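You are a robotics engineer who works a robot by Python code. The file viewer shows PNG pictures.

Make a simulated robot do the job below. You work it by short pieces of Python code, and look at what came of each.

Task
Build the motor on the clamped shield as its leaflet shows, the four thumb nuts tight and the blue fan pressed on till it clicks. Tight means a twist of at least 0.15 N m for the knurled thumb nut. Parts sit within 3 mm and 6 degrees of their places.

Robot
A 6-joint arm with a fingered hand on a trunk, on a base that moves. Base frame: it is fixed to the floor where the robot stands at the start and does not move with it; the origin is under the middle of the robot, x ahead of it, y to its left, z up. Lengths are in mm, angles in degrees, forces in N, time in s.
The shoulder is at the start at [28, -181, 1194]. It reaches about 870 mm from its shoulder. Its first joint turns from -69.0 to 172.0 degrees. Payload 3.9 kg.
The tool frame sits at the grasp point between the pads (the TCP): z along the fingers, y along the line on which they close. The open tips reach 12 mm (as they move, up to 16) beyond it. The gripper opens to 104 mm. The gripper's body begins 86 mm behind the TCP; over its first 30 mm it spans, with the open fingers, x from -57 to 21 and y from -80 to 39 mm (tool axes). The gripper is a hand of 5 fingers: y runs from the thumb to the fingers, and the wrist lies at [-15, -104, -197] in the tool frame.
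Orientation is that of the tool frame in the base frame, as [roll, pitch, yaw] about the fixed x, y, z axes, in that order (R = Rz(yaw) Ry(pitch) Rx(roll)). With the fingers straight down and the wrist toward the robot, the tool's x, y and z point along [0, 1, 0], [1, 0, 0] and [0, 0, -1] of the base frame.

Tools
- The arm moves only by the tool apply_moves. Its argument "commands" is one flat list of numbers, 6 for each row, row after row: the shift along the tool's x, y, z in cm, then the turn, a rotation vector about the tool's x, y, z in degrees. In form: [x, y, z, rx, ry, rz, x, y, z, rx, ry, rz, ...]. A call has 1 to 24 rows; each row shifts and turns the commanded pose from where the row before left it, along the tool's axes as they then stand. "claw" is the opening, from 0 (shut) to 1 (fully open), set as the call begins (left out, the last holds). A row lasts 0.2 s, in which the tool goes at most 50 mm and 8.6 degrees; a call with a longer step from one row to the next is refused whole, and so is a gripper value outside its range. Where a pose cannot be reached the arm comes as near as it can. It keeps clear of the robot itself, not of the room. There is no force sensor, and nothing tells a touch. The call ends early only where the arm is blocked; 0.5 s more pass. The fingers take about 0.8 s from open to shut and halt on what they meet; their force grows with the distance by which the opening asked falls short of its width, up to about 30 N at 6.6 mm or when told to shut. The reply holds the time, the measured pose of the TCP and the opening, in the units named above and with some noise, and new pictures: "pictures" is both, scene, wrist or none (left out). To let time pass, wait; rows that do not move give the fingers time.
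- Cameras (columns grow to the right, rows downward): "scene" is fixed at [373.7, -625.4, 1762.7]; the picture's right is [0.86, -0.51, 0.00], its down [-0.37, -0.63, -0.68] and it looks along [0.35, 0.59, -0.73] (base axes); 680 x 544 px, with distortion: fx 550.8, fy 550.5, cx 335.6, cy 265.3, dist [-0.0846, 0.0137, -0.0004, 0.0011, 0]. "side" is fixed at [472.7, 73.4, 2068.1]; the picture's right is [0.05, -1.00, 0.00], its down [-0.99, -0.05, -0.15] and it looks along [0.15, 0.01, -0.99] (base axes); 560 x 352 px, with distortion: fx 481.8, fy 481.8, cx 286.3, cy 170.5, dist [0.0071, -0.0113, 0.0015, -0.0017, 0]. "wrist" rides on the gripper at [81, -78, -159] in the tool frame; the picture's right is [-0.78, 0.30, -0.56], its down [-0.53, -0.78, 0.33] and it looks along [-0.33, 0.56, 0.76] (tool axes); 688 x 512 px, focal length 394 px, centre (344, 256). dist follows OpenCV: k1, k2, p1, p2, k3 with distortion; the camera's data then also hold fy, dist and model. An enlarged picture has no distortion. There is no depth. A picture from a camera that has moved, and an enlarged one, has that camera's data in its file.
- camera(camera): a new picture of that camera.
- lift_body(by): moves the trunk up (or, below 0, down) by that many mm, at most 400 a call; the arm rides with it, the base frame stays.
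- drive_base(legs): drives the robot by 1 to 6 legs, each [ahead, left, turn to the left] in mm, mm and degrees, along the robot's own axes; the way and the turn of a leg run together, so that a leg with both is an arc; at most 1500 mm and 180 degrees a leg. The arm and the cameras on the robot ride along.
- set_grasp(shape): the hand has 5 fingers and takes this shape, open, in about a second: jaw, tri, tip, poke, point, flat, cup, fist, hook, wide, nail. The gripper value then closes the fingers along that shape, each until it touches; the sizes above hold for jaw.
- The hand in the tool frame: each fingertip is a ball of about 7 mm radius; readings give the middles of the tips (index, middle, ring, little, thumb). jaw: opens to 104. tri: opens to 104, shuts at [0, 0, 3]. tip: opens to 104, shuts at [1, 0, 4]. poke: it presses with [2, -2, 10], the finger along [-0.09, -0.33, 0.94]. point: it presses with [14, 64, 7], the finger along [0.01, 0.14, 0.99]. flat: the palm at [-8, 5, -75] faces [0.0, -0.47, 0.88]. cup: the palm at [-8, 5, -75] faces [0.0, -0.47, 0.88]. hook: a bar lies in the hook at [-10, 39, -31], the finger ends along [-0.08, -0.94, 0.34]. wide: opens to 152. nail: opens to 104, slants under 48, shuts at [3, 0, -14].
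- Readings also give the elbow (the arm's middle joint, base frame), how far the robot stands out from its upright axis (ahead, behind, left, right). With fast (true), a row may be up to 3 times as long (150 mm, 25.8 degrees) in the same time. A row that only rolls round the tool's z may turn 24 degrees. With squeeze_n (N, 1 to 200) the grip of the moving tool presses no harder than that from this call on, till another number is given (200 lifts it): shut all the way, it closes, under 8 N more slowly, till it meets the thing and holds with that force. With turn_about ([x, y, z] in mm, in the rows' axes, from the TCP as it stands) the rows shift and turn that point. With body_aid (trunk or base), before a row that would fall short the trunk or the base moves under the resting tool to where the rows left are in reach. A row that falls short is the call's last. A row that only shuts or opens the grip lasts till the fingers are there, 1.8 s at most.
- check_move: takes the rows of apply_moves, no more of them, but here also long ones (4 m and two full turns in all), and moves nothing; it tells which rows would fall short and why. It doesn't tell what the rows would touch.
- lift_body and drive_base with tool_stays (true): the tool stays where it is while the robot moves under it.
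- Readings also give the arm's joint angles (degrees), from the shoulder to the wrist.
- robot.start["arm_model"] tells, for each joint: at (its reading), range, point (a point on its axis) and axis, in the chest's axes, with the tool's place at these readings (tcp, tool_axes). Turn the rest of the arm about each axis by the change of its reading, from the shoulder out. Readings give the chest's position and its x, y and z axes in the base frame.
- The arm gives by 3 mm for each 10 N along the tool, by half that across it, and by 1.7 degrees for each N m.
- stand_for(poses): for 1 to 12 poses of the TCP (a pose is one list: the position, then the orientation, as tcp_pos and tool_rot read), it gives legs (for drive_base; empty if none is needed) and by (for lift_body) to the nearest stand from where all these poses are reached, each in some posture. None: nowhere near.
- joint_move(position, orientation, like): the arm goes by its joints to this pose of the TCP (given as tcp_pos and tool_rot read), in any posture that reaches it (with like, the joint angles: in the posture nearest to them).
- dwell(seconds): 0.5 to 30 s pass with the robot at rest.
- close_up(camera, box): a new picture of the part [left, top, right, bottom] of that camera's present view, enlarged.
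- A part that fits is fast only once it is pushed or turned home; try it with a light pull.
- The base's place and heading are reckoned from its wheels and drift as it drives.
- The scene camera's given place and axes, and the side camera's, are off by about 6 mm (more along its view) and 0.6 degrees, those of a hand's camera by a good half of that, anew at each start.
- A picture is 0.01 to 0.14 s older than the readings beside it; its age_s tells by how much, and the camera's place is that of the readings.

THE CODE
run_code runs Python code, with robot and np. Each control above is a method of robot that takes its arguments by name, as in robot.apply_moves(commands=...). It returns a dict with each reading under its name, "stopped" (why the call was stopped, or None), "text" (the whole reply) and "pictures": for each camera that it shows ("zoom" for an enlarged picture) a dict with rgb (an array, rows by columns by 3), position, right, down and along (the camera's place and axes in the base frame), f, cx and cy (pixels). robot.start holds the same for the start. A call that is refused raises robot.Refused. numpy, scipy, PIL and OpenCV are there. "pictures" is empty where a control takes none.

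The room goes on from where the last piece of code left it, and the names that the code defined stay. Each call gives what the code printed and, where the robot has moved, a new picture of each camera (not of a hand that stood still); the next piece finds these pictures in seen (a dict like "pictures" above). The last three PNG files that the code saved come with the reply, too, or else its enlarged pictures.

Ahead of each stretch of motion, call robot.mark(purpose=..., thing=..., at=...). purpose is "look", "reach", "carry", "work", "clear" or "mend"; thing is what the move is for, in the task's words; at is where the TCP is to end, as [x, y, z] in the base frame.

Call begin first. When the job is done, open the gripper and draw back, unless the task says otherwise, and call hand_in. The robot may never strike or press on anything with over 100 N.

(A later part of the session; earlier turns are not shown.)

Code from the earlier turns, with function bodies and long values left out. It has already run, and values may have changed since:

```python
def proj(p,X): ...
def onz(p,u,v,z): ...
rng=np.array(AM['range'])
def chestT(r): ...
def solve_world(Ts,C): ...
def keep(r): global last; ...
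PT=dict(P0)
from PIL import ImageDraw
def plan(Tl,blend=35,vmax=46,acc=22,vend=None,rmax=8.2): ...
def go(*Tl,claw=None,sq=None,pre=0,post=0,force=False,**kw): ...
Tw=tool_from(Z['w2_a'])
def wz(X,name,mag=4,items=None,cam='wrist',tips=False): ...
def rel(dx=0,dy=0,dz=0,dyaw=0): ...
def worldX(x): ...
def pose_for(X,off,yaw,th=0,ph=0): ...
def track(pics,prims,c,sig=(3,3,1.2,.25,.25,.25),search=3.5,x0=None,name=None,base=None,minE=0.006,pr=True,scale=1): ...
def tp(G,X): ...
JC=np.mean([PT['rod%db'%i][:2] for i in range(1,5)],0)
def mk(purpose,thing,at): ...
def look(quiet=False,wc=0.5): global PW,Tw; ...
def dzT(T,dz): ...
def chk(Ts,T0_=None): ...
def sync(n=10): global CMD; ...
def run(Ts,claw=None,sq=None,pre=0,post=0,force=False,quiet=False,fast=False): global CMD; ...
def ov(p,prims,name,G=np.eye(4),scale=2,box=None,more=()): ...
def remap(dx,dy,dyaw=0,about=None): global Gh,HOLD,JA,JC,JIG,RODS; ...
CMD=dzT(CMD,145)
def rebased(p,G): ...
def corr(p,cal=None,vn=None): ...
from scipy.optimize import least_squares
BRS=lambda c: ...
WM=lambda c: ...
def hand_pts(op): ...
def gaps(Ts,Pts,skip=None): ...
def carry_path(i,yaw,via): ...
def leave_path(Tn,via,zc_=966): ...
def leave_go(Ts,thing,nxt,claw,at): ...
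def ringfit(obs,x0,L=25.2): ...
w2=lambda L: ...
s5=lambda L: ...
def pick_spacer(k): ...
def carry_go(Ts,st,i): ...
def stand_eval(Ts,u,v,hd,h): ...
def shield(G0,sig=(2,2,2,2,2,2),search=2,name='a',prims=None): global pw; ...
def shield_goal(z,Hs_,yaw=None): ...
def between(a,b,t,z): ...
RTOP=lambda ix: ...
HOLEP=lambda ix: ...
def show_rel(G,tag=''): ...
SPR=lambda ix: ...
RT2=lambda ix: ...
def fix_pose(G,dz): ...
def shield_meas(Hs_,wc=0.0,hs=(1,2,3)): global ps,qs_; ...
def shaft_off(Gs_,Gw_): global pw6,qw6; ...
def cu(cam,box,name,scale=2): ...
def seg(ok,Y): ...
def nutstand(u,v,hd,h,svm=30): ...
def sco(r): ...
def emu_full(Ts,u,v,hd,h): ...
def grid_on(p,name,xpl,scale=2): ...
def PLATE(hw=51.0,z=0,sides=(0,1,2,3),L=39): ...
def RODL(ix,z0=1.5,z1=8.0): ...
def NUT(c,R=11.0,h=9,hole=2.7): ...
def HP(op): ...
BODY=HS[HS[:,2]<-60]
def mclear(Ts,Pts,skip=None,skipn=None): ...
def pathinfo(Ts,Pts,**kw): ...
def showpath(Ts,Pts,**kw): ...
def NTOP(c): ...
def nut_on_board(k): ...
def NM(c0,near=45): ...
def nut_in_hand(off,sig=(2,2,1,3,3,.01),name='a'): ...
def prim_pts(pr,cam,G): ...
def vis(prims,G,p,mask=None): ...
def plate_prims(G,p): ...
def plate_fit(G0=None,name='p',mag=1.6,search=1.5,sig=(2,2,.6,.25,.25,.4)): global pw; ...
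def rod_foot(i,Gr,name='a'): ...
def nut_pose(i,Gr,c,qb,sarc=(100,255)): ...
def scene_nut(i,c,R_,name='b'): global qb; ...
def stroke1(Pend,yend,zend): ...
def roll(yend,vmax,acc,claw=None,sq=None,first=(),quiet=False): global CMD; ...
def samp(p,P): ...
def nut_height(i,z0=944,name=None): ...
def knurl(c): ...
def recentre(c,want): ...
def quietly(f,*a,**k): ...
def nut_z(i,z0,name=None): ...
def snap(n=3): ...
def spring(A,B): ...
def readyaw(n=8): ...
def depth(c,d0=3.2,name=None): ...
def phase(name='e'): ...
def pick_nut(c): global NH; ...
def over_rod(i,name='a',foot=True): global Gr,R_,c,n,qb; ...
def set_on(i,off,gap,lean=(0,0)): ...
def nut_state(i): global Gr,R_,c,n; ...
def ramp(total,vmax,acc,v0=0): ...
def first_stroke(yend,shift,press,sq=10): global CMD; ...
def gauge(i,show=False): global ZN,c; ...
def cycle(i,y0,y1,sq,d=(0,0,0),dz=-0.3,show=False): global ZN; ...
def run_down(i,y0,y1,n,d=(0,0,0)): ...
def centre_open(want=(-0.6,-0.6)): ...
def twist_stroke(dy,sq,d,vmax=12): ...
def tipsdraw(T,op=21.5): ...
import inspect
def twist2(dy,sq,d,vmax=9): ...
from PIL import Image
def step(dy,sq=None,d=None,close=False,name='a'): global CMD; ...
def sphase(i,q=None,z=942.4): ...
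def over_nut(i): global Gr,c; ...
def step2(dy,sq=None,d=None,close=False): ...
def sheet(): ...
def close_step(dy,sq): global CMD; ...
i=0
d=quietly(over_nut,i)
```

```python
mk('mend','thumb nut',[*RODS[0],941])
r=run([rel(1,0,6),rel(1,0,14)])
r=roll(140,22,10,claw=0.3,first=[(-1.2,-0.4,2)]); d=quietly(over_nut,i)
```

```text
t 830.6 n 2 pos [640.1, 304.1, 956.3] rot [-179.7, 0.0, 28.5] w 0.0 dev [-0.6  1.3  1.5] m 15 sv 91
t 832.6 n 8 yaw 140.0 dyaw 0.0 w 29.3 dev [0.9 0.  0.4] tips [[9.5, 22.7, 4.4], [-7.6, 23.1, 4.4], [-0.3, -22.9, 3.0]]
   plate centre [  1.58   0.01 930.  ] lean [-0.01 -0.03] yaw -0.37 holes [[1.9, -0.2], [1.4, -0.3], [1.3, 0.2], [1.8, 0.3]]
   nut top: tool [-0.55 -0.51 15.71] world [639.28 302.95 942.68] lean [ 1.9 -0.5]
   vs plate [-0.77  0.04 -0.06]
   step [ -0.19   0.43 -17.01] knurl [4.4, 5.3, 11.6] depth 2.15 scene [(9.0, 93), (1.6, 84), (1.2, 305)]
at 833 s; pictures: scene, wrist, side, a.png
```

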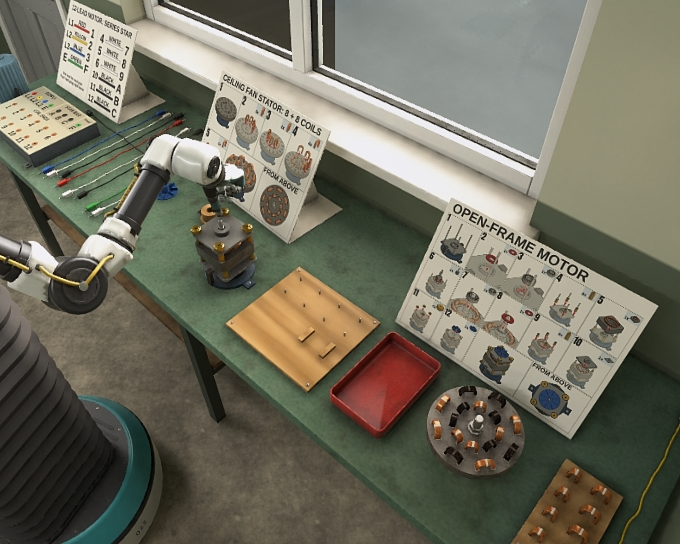

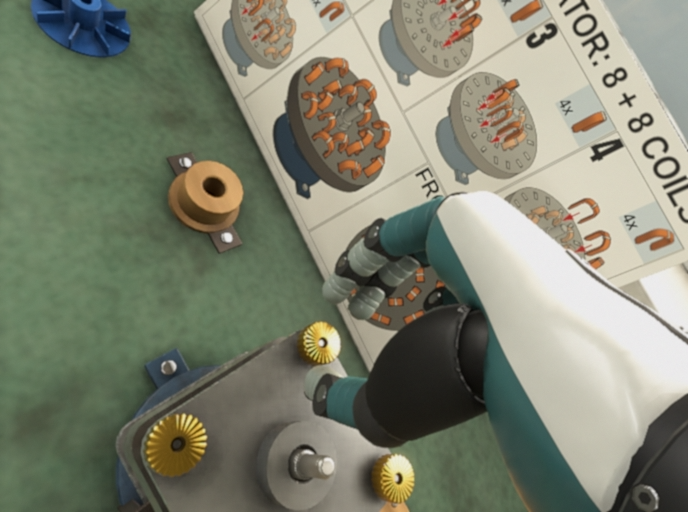

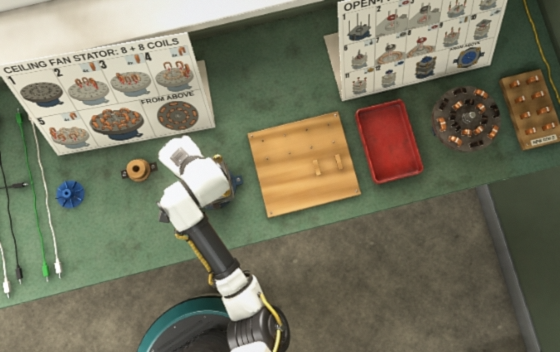

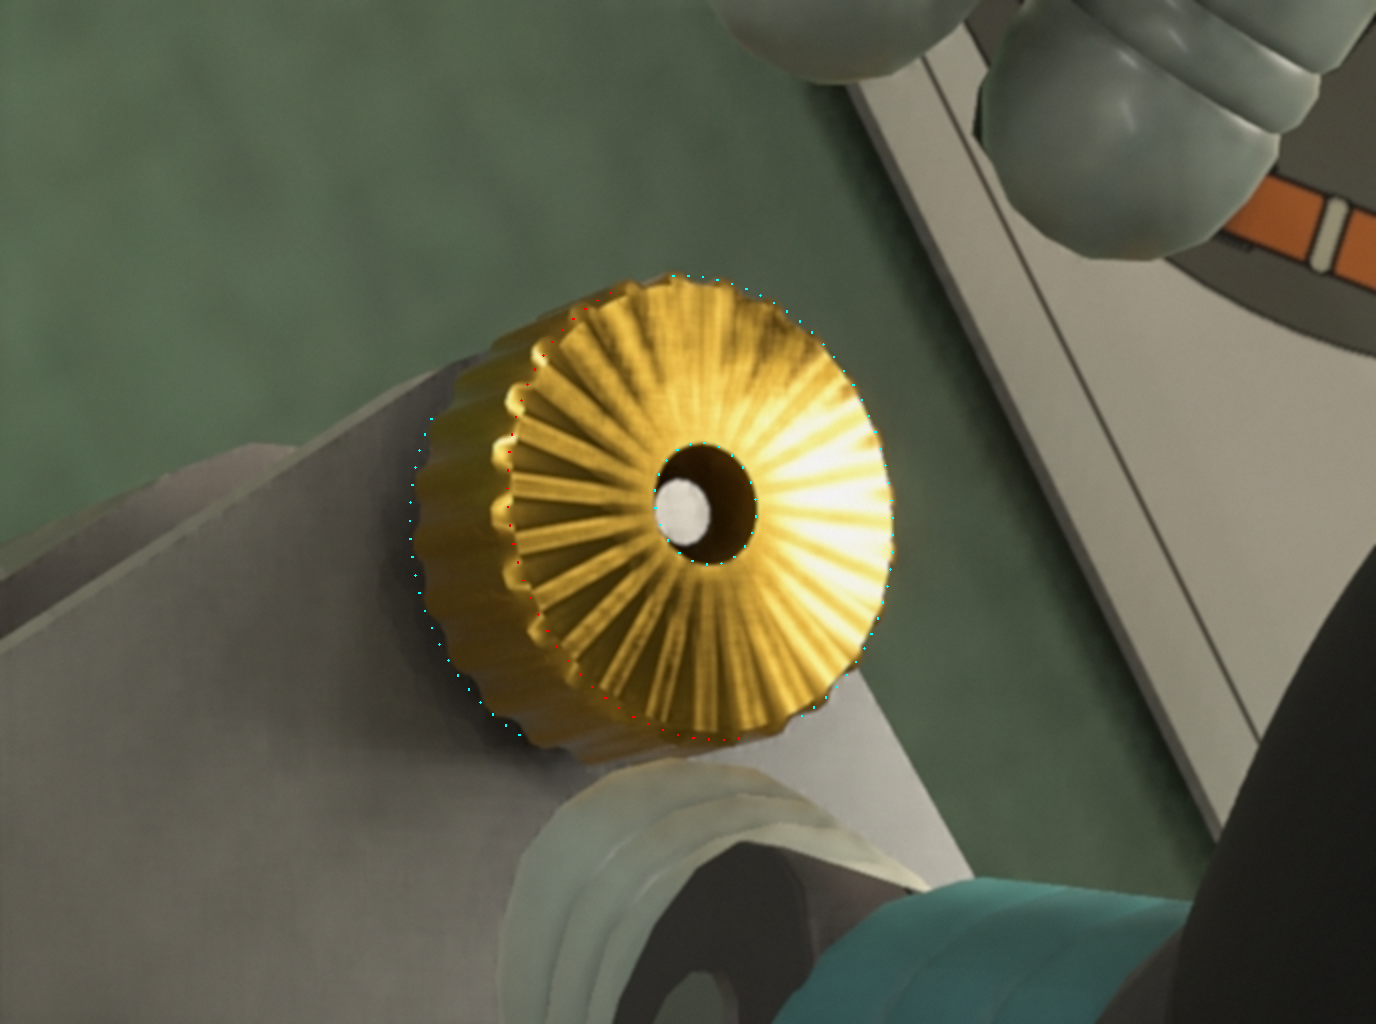

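```python
go(rel(*(d+[0,0,-0.7])),vmax=12,acc=8,vend=6)
mk('work','thumb nut',[*RODS[i],941]); LOG=[]; PICS=[]; zt=-2.0
c=quietly(step2,12,19,(0,0,0),True)
for dy in (11,10): c=quietly(step2,dy)
sheet()
```

```text
t 833.5 n 3 pos [638.8, 303.6, 941.4] rot [179.6, -0.4, 139.7] w 29.3 dev [-0.2 -0.4  2.3] m 42 sv 92
t 835.7 n 4 yaw 127.8 dyaw -0.2 w 13.2 dev [-0.9  0.9  0.9] tips [[9.5, 12.1, 3.8], [-8.2, 14.6, 3.9], [-2.2, -16.2, 2.1]]
   nut top: tool [-1.56 -0.02 -1.92] world [638.9  303.78 941.69] lean [ 2.2 -0.1]
   STEP (np.float64(128.0), [4.4, 4.5, 11.4], 2.04, np.float64(2.9), [-1.6, -0.0, -1.9], np.float64(-0.23))
      scene [(6.5, 72), (7.8, 64), (13.9, 231)]
t 836.6 n 2 yaw 116.7 dyaw -0.3 w 12.4 dev [-0.7  0.7  0.9] tips [[9.5, 12.1, 3.8], [-8.2, 14.6, 3.9], [-4.0, -13.4, 2.6]]
   nut top: tool [-0.87  0.2  -1.92] world [638.63 303.91 942.67] lean [ 1.9 -0.4]
   STEP (np.float64(117.0), [3.2, 0.1, 10.9], 2.06, np.float64(4.6), [-0.9, 0.2, -1.9], np.float64(-0.35))
      scene [(3.3, 80), (0.5, 31), (11.9, 136)]
t 837.5 n 2 yaw 106.9 dyaw -0.1 w 12.4 dev [-1.4  2.9  1.3] tips [[9.2, 10.0, 2.9], [-9.3, 14.5, 4.0], [5.5, -13.2, 2.7]]
   nut top: tool [-3.02 -0.05 -1.99] world [638.99 303.92 941.94] lean [ 1.6 -0.2]
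   STEP (np.float64(107.0), [4.7, 5.1, 8.3], 2.05, np.float64(-5.6), [-3.0, -0.0, -2.0], np.float64(-0.11))
      scene [(2.1, 83), (1.5, 189), (0.1, 173)]
at 838 s; pictures: scene, wrist, side, a.png
```

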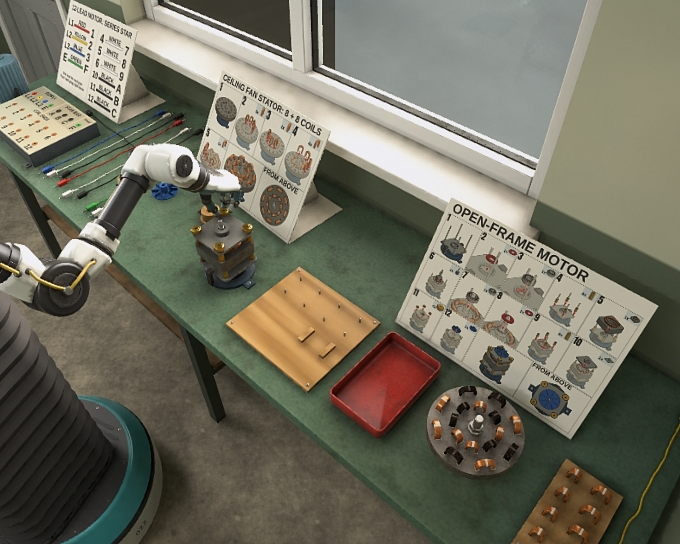

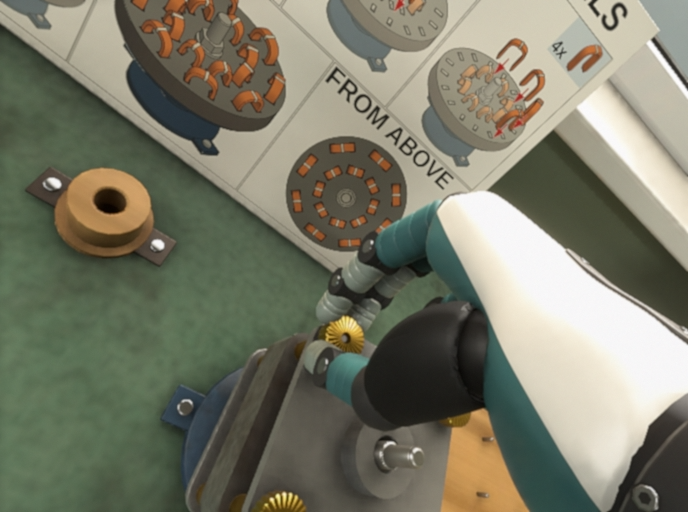

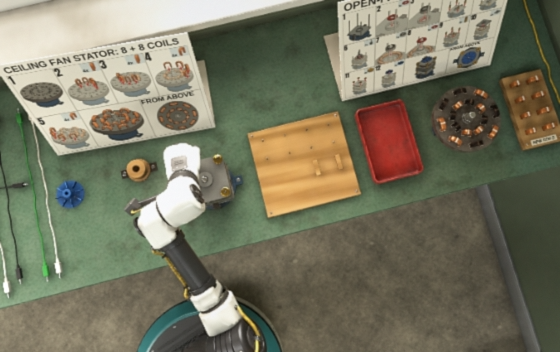

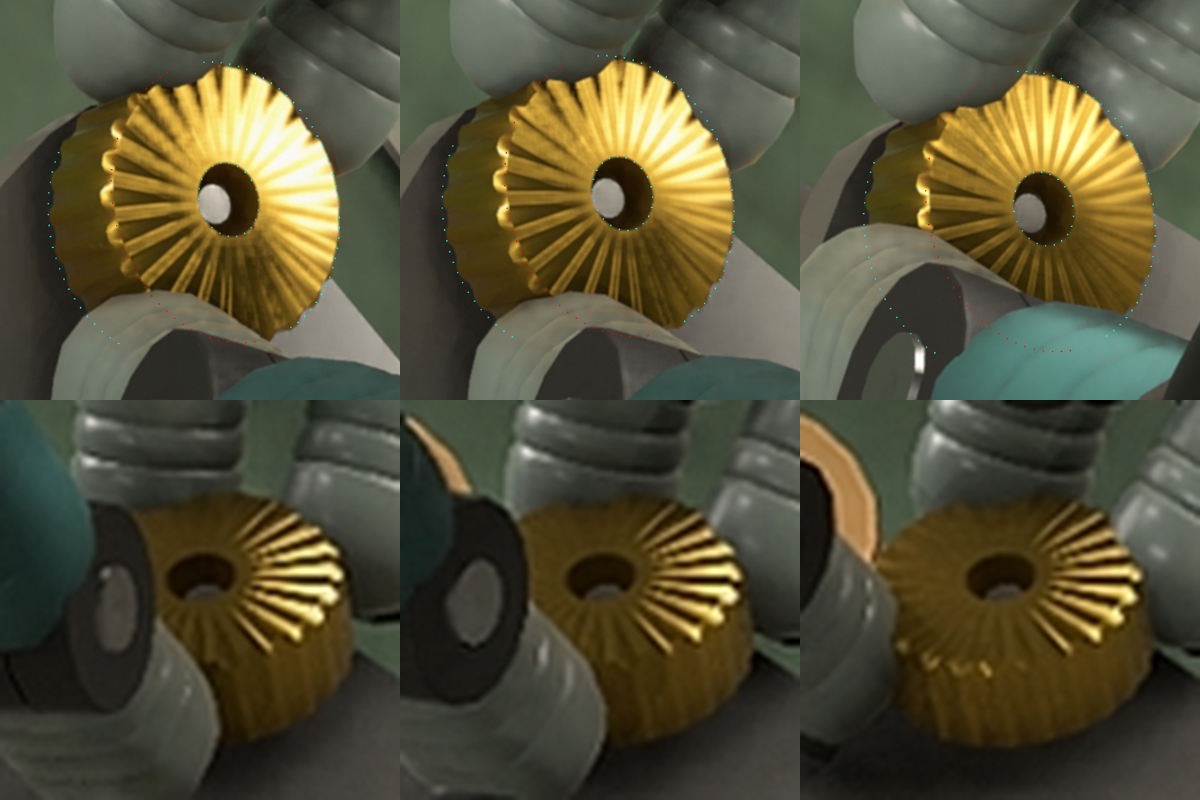

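```python
F0=PT['fan']; ys=list(range(200,30,-10)); print(ys)
for z in (826,860,990):
    Ts=[pose_for([*F0[:2],z],(0,0,0),y) for y in ys]; Q,m,sv,Ps=solve_world(np.array(Ts),chestT(last)); print(z,'m',m.round().tolist()); print('   sv',sv.round().tolist())
for z in (965,1000):
    Ts=[pose_for([*JC,z],(0,0,0),y) for y in ys]; Q,m,sv,Ps=solve_world(np.array(Ts),chestT(last)); print('jig',z,'m',m.round().tolist()); print('   sv',sv.round().tolist())
print(last['text'])
p=wz(F0-[0,0,10],'a',6,cam='scene'); p2=wz(F0-[0,0,10],'b',6,cam='side')
```

```text
[200, 190, 180, 170, 160, 150, 140, 130, 120, 110, 100, 90, 80, 70, 60, 50, 40]
826 m [-99.0, -99.0, -99.0, -99.0, -99.0, -99.0, 13.0, 11.0, 10.0, 1.0, -99.0, -99.0, -99.0, -99.0, -99.0, -99.0, -99.0]
   sv [5.0, 5.0, 6.0, 21.0, 22.0, 2.0, 18.0, 24.0, 20.0, 0.0, 1.0, 2.0, 1.0, 2.0, 1.0, 1.0, 0.0]
860 m [-99.0, -99.0, -99.0, -99.0, 16.0, 14.0, 12.0, 11.0, 9.0, 8.0, 7.0, 3.0, -99.0, -99.0, -99.0, -99.0, -99.0]
   sv [4.0, 5.0, 6.0, 21.0, 26.0, 45.0, 54.0, 55.0, 51.0, 45.0, 34.0, 5.0, 2.0, 1.0, 1.0, 0.0, 0.0]
990 m [-99.0, 19.0, 18.0, 16.0, 15.0, 12.0, 10.0, 8.0, 6.0, 5.0, 4.0, 3.0, 3.0, 2.0, 3.0, -99.0, -99.0]
   sv [13.0, 29.0, 53.0, 69.0, 81.0, 90.0, 95.0, 95.0, 91.0, 86.0, 80.0, 72.0, 61.0, 45.0, 16.0, 1.0, 2.0]
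jig 965 m [13.0, 21.0, 28.0, 35.0, 41.0, 46.0, 44.0, 42.0, 40.0, 40.0, 37.0, 33.0, 29.0, 25.0, 22.0, 18.0, 14.0]
   sv [58.0, 64.0, 67.0, 69.0, 70.0, 71.0, 72.0, 73.0, 75.0, 77.0, 80.0, 84.0, 89.0, 93.0, 97.0, 101.0, 103.0]
jig 1000 m [11.0, 18.0, 26.0, 33.0, 39.0, 43.0, 41.0, 38.0, 37.0, 36.0, 32.0, 27.0, 23.0, 20.0, 16.0, 13.0, 9.0]
   sv [60.0, 64.0, 65.0, 65.0, 65.0, 64.0, 63.0, 64.0, 66.0, 68.0, 72.0, 76.0, 81.0, 87.0, 92.0, 97.0, 102.0]
time: 837.5
tcp_pos: [637.9, 306.7, 940.4]
tool_rot: [179.8, -0.5, 106.9]
gripper_width: 12.4
shape: tri
fingertips: [[9.2, 10.0, 2.9], [-9.3, 14.5, 4.0], [-24.6, -5.6, -65.4], [-36.9, -5.1, -71.6], [5.5, -13.2, 2.7]]
joint angles: [17.0, 21.4, 0.0, 92.0, 10.3, -73.3, 18.7]
elbow: [261.0, 147.8, 1055.5]
joints allow a turn about the tool's z of: [120.0, -100.0]
trunk travel left (down, up): [-444.0, 13.0]
robot x, y, heading: [-15.7, 323.1, 35.0]
stands out: [579.0, 315.0, 295.0, 455.0]
chest position: [-38.6, 304.8, 1340.5]
chest axes: [[0.8201, 0.5721, -0.0021], [-0.5721, 0.8201, 0.0015], [0.0026, 0.0, 1.0]]
at 838 s; pictures: a.png, b.png
```

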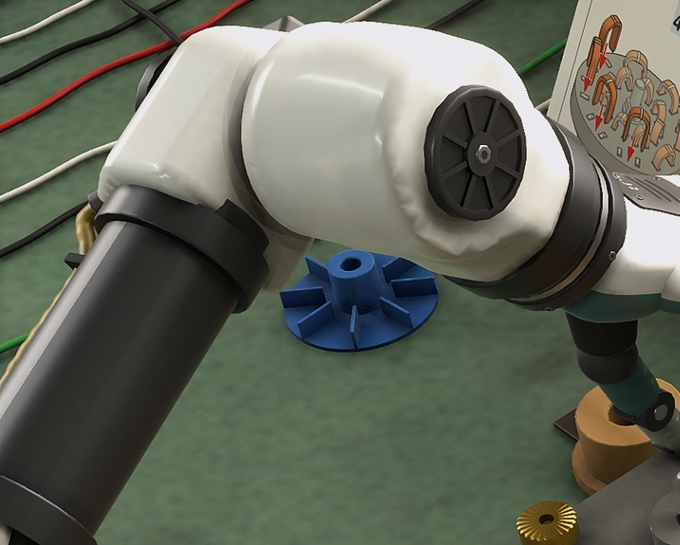

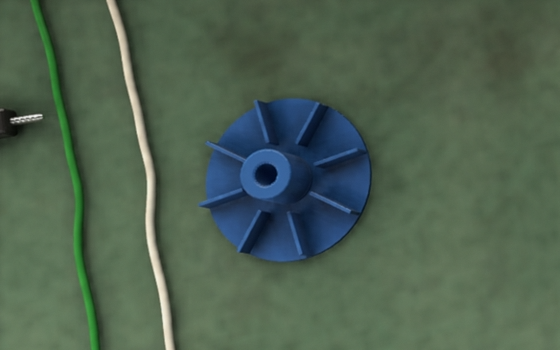

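```python
ys=list(range(170,80,-10)); print(ys); C0=chestT(last)
for dh in (-30,-50,-70,-90):
    C=C0.copy(); C[2,3]+=dh; print('dh',dh)
    for nm,X in (('fan',[*F0[:2],824]),('fan hi',[*F0[:2],900]),('mid',[595,440,990]),('jig',[*JC,965]),('jig hi',[*JC,1010])):
        Ts=[pose_for(X,(0,0,0),y) for y in ys]; Q,m,sv,Ps=solve_world(np.array(Ts),C); print('  ',nm,'m',m.round().astype(int).tolist(),'sv',sv.round().astype(int).tolist(),'q',Q[4].round().tolist())
print(rng)
```

```text
[170, 160, 150, 140, 130, 120, 110, 100, 90]
dh -30
   fan m [-99, 16, 14, 12, 11, 9, 8, 8, -99] sv [21, 17, 40, 50, 52, 48, 41, 28, 1] q [44.0, -12.0, 0.0, 35.0, -13.0, -43.0, 7.0]
   fan hi m [17, 15, 13, 11, 9, 8, 6, 5, 4] sv [52, 67, 77, 83, 83, 79, 74, 67, 58] q [42.0, -14.0, 0.0, 54.0, -12.0, -59.0, 3.0]
   mid m [21, 23, 25, 26, 27, 26, 23, 20, 18] sv [98, 100, 99, 99, 99, 101, 103, 105, 108] q [29.0, 6.0, 0.0, 96.0, 9.0, -88.0, -4.0]
   jig m [34, 40, 44, 41, 39, 37, 37, 33, 28] sv [66, 65, 65, 65, 65, 67, 69, 73, 77] q [7.0, 46.0, 0.0, 105.0, 44.0, -71.0, 6.0]
   jig hi m [31, 37, 41, 38, 35, 33, 32, 26, 21] sv [61, 58, 56, 54, 54, 56, 59, 63, 68] q [9.0, 51.0, 0.0, 109.0, 48.0, -74.0, 10.0]
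dh -50
   fan m [13, 16, 14, 12, 10, 9, 8, 7, 6] sv [0, 39, 54, 62, 63, 59, 53, 44, 27] q [42.0, -13.0, 0.0, 42.0, -13.0, -48.0, 6.0]
   fan hi m [17, 15, 13, 11, 9, 7, 6, 5, 4] sv [59, 73, 82, 88, 88, 84, 79, 72, 64] q [42.0, -14.0, 0.0, 57.0, -12.0, -63.0, 3.0]
   mid m [18, 20, 22, 23, 24, 24, 23, 20, 18] sv [97, 98, 97, 97, 97, 99, 101, 104, 108] q [31.0, 6.0, 0.0, 97.0, 10.0, -91.0, -3.0]
   jig m [32, 38, 43, 39, 37, 35, 35, 30, 25] sv [64, 62, 61, 60, 60, 62, 64, 68, 73] q [8.0, 48.0, 0.0, 107.0, 46.0, -72.0, 8.0]
   jig hi m [29, 35, 40, 36, 34, 32, 29, 23, 18] sv [59, 55, 52, 50, 50, 52, 55, 59, 64] q [10.0, 53.0, 0.0, 110.0, 50.0, -76.0, 12.0]
dh -70
   fan m [17, 16, 14, 12, 10, 8, 7, 6, 6] sv [31, 52, 65, 72, 72, 67, 62, 54, 42] q [42.0, -13.0, 0.0, 47.0, -12.0, -52.0, 5.0]
   fan hi m [17, 15, 13, 11, 9, 7, 5, 4, 3] sv [65, 77, 87, 92, 91, 88, 83, 77, 68] q [43.0, -14.0, 0.0, 60.0, -12.0, -66.0, 2.0]
   mid m [16, 18, 19, 20, 21, 21, 22, 20, 18] sv [96, 96, 95, 94, 95, 97, 100, 104, 107] q [33.0, 7.0, 0.0, 98.0, 10.0, -94.0, -3.0]
   jig m [31, 37, 41, 38, 35, 34, 32, 27, 22] sv [61, 59, 57, 55, 55, 57, 60, 64, 69] q [9.0, 50.0, 0.0, 109.0, 48.0, -74.0, 10.0]
   jig hi m [28, 34, 38, 35, 33, 31, 27, 20, 15] sv [57, 53, 49, 47, 46, 48, 51, 55, 60] q [12.0, 55.0, 0.0, 111.0, 52.0, -78.0, 13.0]
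dh -90
   fan m [17, 15, 13, 11, 10, 8, 7, 6, 5] sv [44, 61, 72, 79, 78, 74, 69, 62, 52] q [42.0, -13.0, 0.0, 51.0, -12.0, -56.0, 4.0]
   fan hi m [16, 15, 12, 10, 8, 6, 5, 4, 3] sv [69, 81, 90, 95, 95, 91, 86, 80, 72] q [43.0, -15.0, 0.0, 62.0, -12.0, -69.0, 2.0]
   mid m [13, 15, 17, 18, 18, 19, 19, 19, 18] sv [94, 94, 93, 92, 93, 95, 99, 103, 107] q [35.0, 7.0, 0.0, 99.0, 10.0, -97.0, -3.0]
   jig m [30, 36, 40, 37, 34, 32, 30, 24, 19] sv [59, 56, 53, 51, 51, 53, 56, 60, 65] q [10.0, 52.0, 0.0, 110.0, 50.0, -75.0, 11.0]
   jig hi m [26, 32, 36, 35, 32, 30, 24, 17, 12] sv [55, 51, 46, 44, 43, 45, 48, 52, 58] q [14.0, 56.0, 0.0, 112.0, 54.0, -79.0, 14.0]
[[ -66.  170.]
 [ -23.  147.]
 [   0.    0.]
 [   2.  144.]
 [-164.  164.]
 [-115.  115.]
 [-172.  172.]]
at 838 s; pictures: none, as the robot has not moved
```

```python
Th=pose_for([*F0[:2],899],(-0.6,-0.4,0),135)
Ts=[CMD]+plan([CMD,rel(0,0,26),pose_for([622,385,966],(0,0,0),116),pose_for([582,590,925],(0,0,0),133),Th],blend=[12,40,40],vmax=44,acc=15,vend=12)
print(len(Ts),mclear(Ts,np.r_[HP(24),BODY]).round().tolist()); showpath(Ts,HP(24)); print(chk(Ts)['text'].split('\n')[0])
mk('reach','blue fan',F0)
r=run(Ts,claw=0.32)
print('nut 0',sphase(0)[0],[nut_z(k,942.4) for k in range(4)])
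z0=chestT(last)[2,3]; r=keep(robot.lift_body(by=-50)); print(r['text']); print(chestT(last)[2,3]-z0)
```

```text
13 [-1.0, 5.0, 16.0, 35.0, 68.0, 95.0, 126.0, 154.0, 181.0, 206.0, 222.0, 230.0, 233.0]
{'n': 13, 'm': 11.0, 'sv': 74.0, 'q2': -12.0, 'step': 8.0, 'c': [-1.0, 5.0, 16.0, 35.0, 68.0, 95.0, 126.0, 154.0, 181.0, 206.0, 222.0, 230.0, 233.0]}
    [(41, 40, 939, 107), (41, 40, 949, 107), (42, 51, 965, 108), (45, 87, 966, 112), (49, 127, 964, 116), (53, 166, 958, 119), (57, 204, 950, 123), (61, 243, 942, 126), (65, 281, 935, 129), (69, 320, 925, 132), (71, 346, 913, 134), (73, 361, 903, 135), (73, 368, 899, 135)]
every row is in reach
t 841.4 n 13 pos [575.9, 626.3, 901.8] rot [-179.9, -0.3, 134.7] w 34.5 dev [1.5 0.2 2.8] m 11 sv 74
nut 0 [(1.2, 132), (1.5, 979), (1.1, 508)] [[942.57, 942.85, 942.45], [942.46, 942.58, 942.19], [942.6, 942.58, 942.26], [942.43, 942.65, 942.31]]
time: 842.7
tcp_pos: [576.0, 627.5, 853.2]
tool_rot: [-180.0, -0.3, 134.7]
gripper_width: 34.5
shape: tri
fingertips: [[8.5, 23.8, 4.0], [-9.1, 24.7, 3.4], [-24.1, -7.0, -55.1], [-36.3, -8.2, -61.7], [1.2, -24.8, 3.3]]
joint angles: [42.3, -12.8, 0.0, 50.3, -8.1, -55.6, -2.0]
elbow: [252.2, 380.3, 1070.9]
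trunk travel left (down, up): [-394.0, 63.0]
robot x, y, heading: [-15.7, 323.0, 35.0]
stands out: [723.0, 315.0, 295.0, 289.0]
chest position: [-35.9, 307.1, 1290.5]
chest axes: [[0.8203, 0.5718, -0.0134], [-0.5719, 0.8203, 0.0012], [0.0117, 0.0067, 0.9999]]
-50.0
at 843 s; pictures: scene, wrist, side, 2581_zoom.png, 2582_zoom.png, 2583_zoom.png
```

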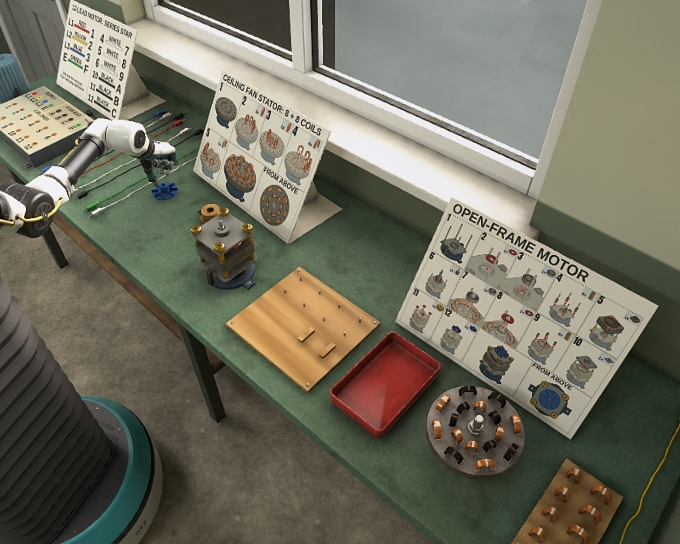

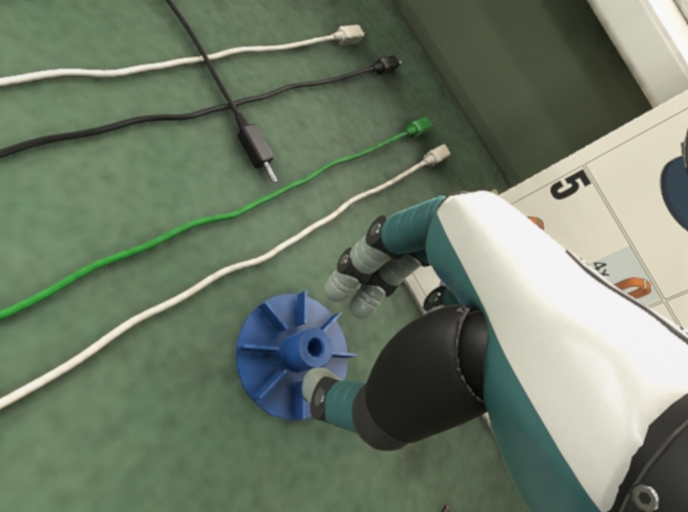

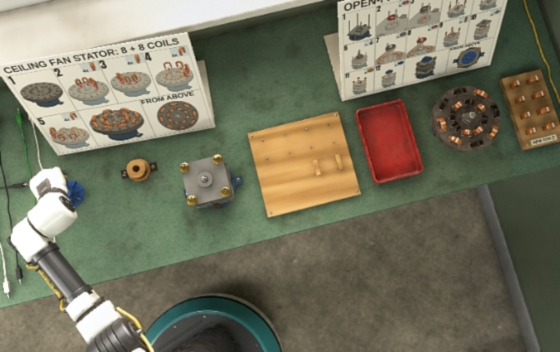

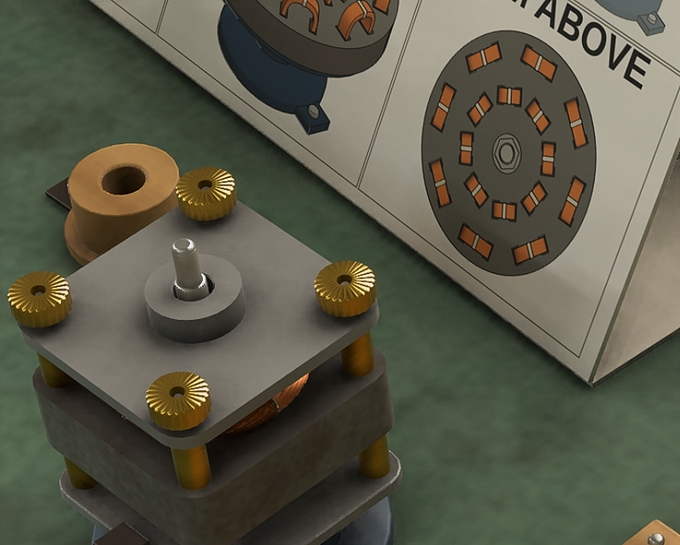

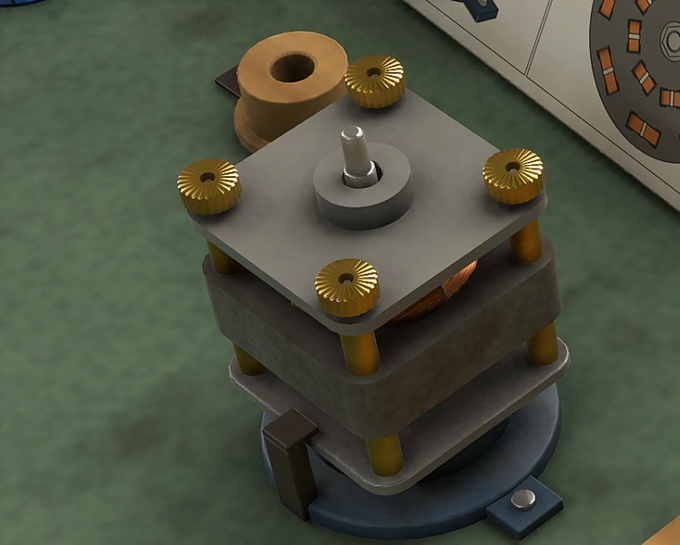

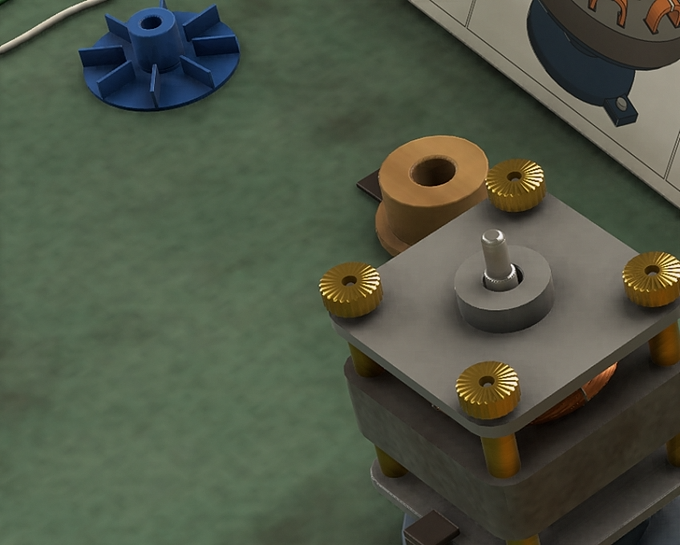

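```python
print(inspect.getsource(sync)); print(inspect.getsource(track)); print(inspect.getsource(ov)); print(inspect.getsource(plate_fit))
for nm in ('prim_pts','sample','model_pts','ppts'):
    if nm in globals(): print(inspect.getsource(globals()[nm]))
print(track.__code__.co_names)
look(True,wc=0); pF=wz(F0-[0,0,12],'a',4); pFs=wz(F0-[0,0,10],'b',6,cam='scene')
```

```text
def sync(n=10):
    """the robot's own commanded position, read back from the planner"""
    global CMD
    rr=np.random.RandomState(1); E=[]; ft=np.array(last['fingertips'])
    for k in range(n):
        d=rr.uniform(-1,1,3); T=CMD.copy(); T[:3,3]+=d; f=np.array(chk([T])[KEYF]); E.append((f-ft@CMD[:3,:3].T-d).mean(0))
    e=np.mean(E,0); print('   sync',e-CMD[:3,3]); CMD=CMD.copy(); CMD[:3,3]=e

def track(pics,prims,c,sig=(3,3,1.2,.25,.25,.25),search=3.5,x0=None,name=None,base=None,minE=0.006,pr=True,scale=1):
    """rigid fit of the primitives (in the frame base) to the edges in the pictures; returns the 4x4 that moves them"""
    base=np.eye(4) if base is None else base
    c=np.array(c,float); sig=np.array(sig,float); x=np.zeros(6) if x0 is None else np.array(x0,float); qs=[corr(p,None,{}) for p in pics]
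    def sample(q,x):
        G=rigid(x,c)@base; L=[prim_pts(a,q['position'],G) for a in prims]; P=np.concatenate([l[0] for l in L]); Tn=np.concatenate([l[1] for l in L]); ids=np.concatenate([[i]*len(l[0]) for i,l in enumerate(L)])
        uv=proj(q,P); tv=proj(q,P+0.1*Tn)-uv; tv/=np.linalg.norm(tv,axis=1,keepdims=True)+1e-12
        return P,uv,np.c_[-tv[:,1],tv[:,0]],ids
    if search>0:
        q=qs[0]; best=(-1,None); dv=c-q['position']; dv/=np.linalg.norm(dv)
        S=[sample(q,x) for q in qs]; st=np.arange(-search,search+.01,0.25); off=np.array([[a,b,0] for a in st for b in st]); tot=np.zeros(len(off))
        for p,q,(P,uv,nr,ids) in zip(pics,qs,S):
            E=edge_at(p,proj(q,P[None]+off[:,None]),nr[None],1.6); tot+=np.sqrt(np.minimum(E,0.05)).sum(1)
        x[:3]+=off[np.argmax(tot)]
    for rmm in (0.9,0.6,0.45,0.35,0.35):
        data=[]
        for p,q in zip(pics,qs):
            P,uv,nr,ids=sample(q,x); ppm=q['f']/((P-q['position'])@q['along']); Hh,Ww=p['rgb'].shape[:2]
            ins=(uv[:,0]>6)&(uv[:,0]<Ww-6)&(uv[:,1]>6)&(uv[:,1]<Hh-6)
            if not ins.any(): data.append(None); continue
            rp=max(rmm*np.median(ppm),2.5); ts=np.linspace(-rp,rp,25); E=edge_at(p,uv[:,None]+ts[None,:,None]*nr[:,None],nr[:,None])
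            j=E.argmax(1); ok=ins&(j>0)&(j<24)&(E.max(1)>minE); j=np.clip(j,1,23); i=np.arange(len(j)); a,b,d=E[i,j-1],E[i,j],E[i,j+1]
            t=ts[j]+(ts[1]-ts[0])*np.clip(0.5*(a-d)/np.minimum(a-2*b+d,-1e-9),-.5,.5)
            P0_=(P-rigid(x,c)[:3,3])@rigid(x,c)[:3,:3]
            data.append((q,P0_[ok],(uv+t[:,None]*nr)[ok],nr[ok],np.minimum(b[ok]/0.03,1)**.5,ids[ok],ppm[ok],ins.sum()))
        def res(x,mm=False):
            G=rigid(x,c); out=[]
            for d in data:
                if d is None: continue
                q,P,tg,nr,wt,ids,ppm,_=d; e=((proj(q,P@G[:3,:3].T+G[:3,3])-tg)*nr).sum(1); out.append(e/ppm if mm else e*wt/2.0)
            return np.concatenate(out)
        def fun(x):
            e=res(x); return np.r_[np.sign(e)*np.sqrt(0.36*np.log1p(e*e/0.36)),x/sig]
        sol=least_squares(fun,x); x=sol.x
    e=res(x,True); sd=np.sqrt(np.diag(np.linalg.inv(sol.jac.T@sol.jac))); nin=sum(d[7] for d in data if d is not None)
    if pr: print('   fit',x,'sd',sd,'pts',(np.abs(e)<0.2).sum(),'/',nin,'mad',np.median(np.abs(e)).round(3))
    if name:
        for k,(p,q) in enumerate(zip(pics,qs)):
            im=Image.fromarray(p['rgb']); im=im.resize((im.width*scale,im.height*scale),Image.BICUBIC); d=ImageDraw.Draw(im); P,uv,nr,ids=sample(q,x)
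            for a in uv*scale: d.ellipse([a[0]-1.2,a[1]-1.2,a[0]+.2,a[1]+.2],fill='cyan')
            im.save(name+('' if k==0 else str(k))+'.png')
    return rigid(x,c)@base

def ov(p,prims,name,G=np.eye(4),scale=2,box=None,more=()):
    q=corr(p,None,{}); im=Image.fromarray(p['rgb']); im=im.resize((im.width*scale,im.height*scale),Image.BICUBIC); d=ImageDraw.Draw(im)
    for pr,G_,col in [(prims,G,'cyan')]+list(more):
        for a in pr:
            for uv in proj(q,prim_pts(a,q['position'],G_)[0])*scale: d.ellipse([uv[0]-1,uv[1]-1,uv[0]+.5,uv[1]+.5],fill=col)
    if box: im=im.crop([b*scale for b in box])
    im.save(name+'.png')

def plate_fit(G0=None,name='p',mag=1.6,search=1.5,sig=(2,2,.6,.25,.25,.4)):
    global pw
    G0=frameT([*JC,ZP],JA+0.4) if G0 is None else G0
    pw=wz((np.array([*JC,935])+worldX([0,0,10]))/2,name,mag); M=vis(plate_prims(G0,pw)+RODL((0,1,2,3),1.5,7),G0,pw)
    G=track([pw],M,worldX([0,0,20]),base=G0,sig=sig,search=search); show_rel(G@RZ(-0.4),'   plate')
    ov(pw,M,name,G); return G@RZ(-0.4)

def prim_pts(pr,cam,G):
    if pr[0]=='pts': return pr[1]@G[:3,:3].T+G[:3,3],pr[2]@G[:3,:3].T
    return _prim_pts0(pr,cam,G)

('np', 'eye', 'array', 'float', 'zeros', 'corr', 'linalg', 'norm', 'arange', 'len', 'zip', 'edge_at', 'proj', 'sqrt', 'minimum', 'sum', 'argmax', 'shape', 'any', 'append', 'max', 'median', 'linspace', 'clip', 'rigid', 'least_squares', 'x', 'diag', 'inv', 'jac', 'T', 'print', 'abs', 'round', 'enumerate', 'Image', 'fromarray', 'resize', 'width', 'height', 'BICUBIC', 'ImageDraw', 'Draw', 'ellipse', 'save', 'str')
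at 843 s; pictures: a.png, b.png
```

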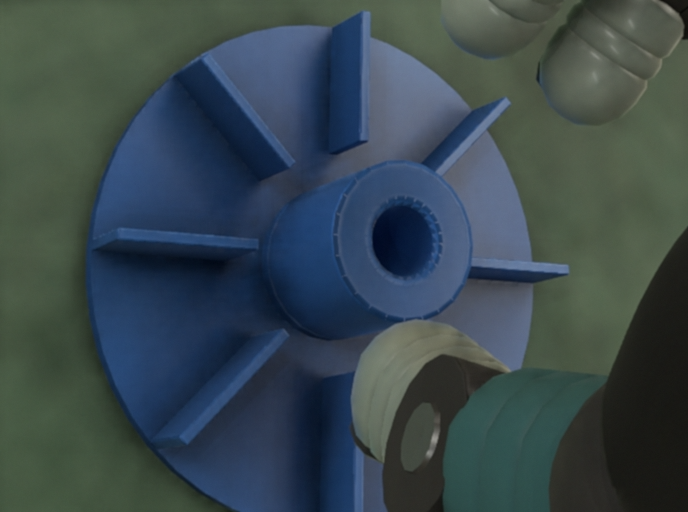

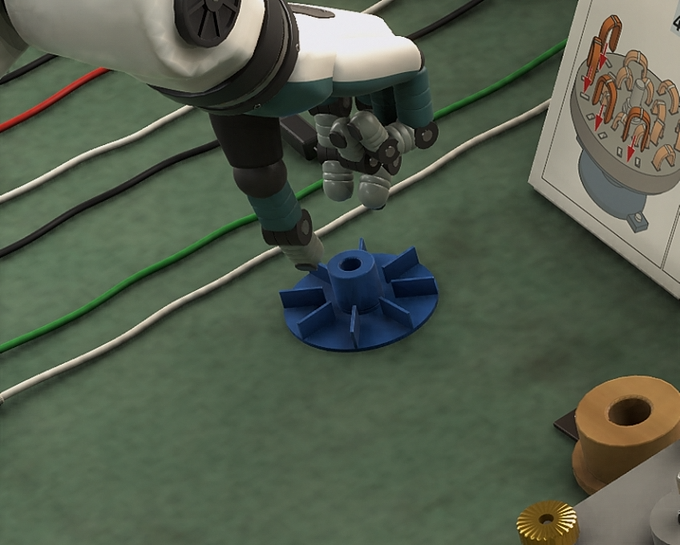

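```python
CMD=dzT(CMD,-50); sync(); print(CMD[:3,3],Tw[:3,3])
q=corr(pF)
def circfit(q,uvs,z):
    P=np.array([onz(q,a,b,z)[:2] for a,b in uvs]); so=least_squares(lambda x: np.linalg.norm(P-x[:2],axis=1)-x[2],[*P.mean(0),20]); return so.x.round(2),np.abs(so.fun).max().round(2)
near=[(87,260),(96,320),(127,405),(165,470),(200,501),(103,175),(130,120),(165,80)]; far=[(280,26),(400,48),(440,78),(500,160),(522,210),(533,300),(529,350),(230,38)]
hub=[(403,161),(473,245),(458,297),(333,235),(345,187),(450,183),(358,297)]
for z in (801,802,803): print('disc',z,circfit(q,near+far,z))
for z in (823,825,827): print('hub',z,circfit(q,hub,z))
tips_=[(118,232),(208,56),(366,13),(508,100),(569,270),(186,442)]
for z in (810,812,814): print('blades',z,circfit(q,tips_,z))
qs=corr(rebased(pFs,np.eye(4)))
for z in (801,803): print('scene disc',z,circfit(qs,[(284,315),(300,337),(340,351),(390,345),(425,322),(439,293),(430,270)],z))
for z in (823,825,827): print('scene hub',z,circfit(qs,[(327,268),(335,256),(355,250),(374,260),(366,273),(345,279)],z))
```

```text
sync [1.86 1.06 2.78]
[576.29 627.17 851.78] [575.91 626.99 853.03]
disc 801 (array([578.68, 624.6 ,  36.69]), np.float64(0.76))
disc 802 (array([578.14, 624.64,  36.52]), np.float64(0.76))
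disc 803 (array([577.6 , 624.67,  36.35]), np.float64(0.76))
hub 823 (array([579.21, 624.86,  11.09]), np.float64(0.28))
hub 825 (array([578.  , 624.93,  10.98]), np.float64(0.27))
hub 827 (array([576.79, 625.  ,  10.86]), np.float64(0.27))
blades 810 (array([579.6 , 624.61,  36.45]), np.float64(0.25))
blades 812 (array([578.46, 624.69,  36.1 ]), np.float64(0.25))
blades 814 (array([577.33, 624.76,  35.74]), np.float64(0.25))
scene disc 801 (array([575.25, 626.75,  36.28]), np.float64(1.0))
scene disc 803 (array([574.82, 624.13,  36.21]), np.float64(1.0))
scene hub 823 (array([574.87, 628.19,  10.89]), np.float64(0.08))
scene hub 825 (array([574.43, 625.5 ,  10.87]), np.float64(0.08))
scene hub 827 (array([573.99, 622.82,  10.85]), np.float64(0.08))
at 843 s; pictures: scene, wrist, side
```

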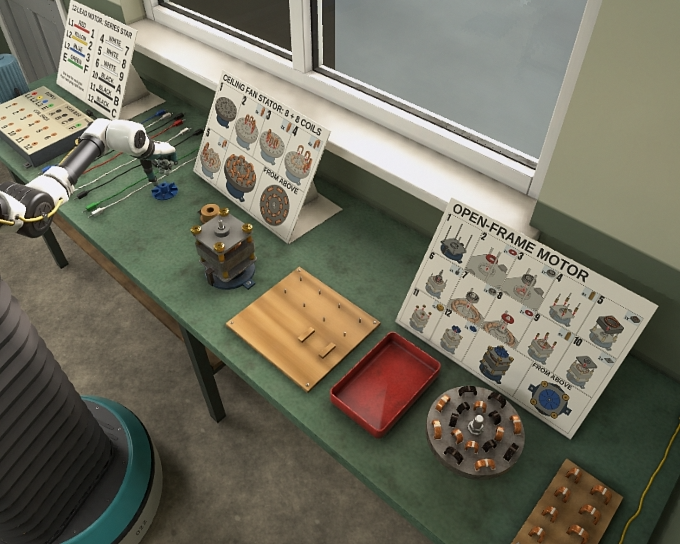

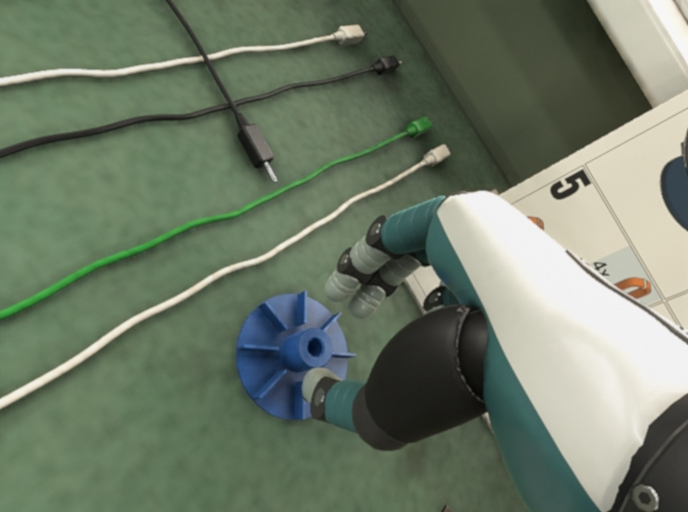

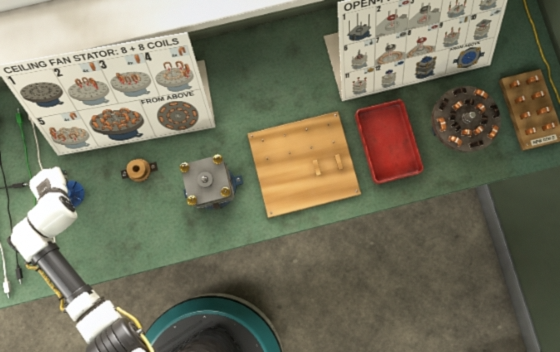

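```python
def FAN(c):
    c=np.array(c,float); return [('circ',c-[0,0,0.0],5.0),('arc',c-[0,0,0.4],11,'f'),('arc',c-[0,0,22],36,'f',75),('arc',c-[0,0,24],36,'n',75),('cyl',c,11,c[2]-20,c[2]-2,1.5)]
ft=np.array(last['fingertips'])[[0,1,4]]
im=Image.fromarray(pFs['rgb']).resize((680*4,544*4),Image.BICUBIC); dr=ImageDraw.Draw(im)
for off,col in (((4.8,-0.6,-2),'yellow'),((3.6,-0.6,0),'cyan'),((2.4,-0.5,2),'red')):
    for t in ft:
        X=worldX(t)-off; uv=proj(qs,X)*4; rr=7*qs['f']/((X-qs['position'])@qs['along'])*4; dr.ellipse([uv[0]-rr,uv[1]-rr,uv[0]+rr,uv[1]+rr],outline=col)
im.crop((260*4,130*4,460*4,360*4)).save('b.png')
c0=np.array([578,624.9,825]); G=track([pF],FAN(c0),c0,sig=(2,2,3,.2,.2,.01),search=1); cF=tp(G,c0); print(cF); ov(pF,FAN(c0),'a',G)
```

```text
fit [ 0.92 -0.13 -1.21  0.12  0.01  0.  ] sd [0.09 0.05 0.19 0.12 0.11 0.01] pts 213 / 316 mad 0.048
[578.92 624.77 823.79]
at 843 s; pictures: b.png, a.png
```

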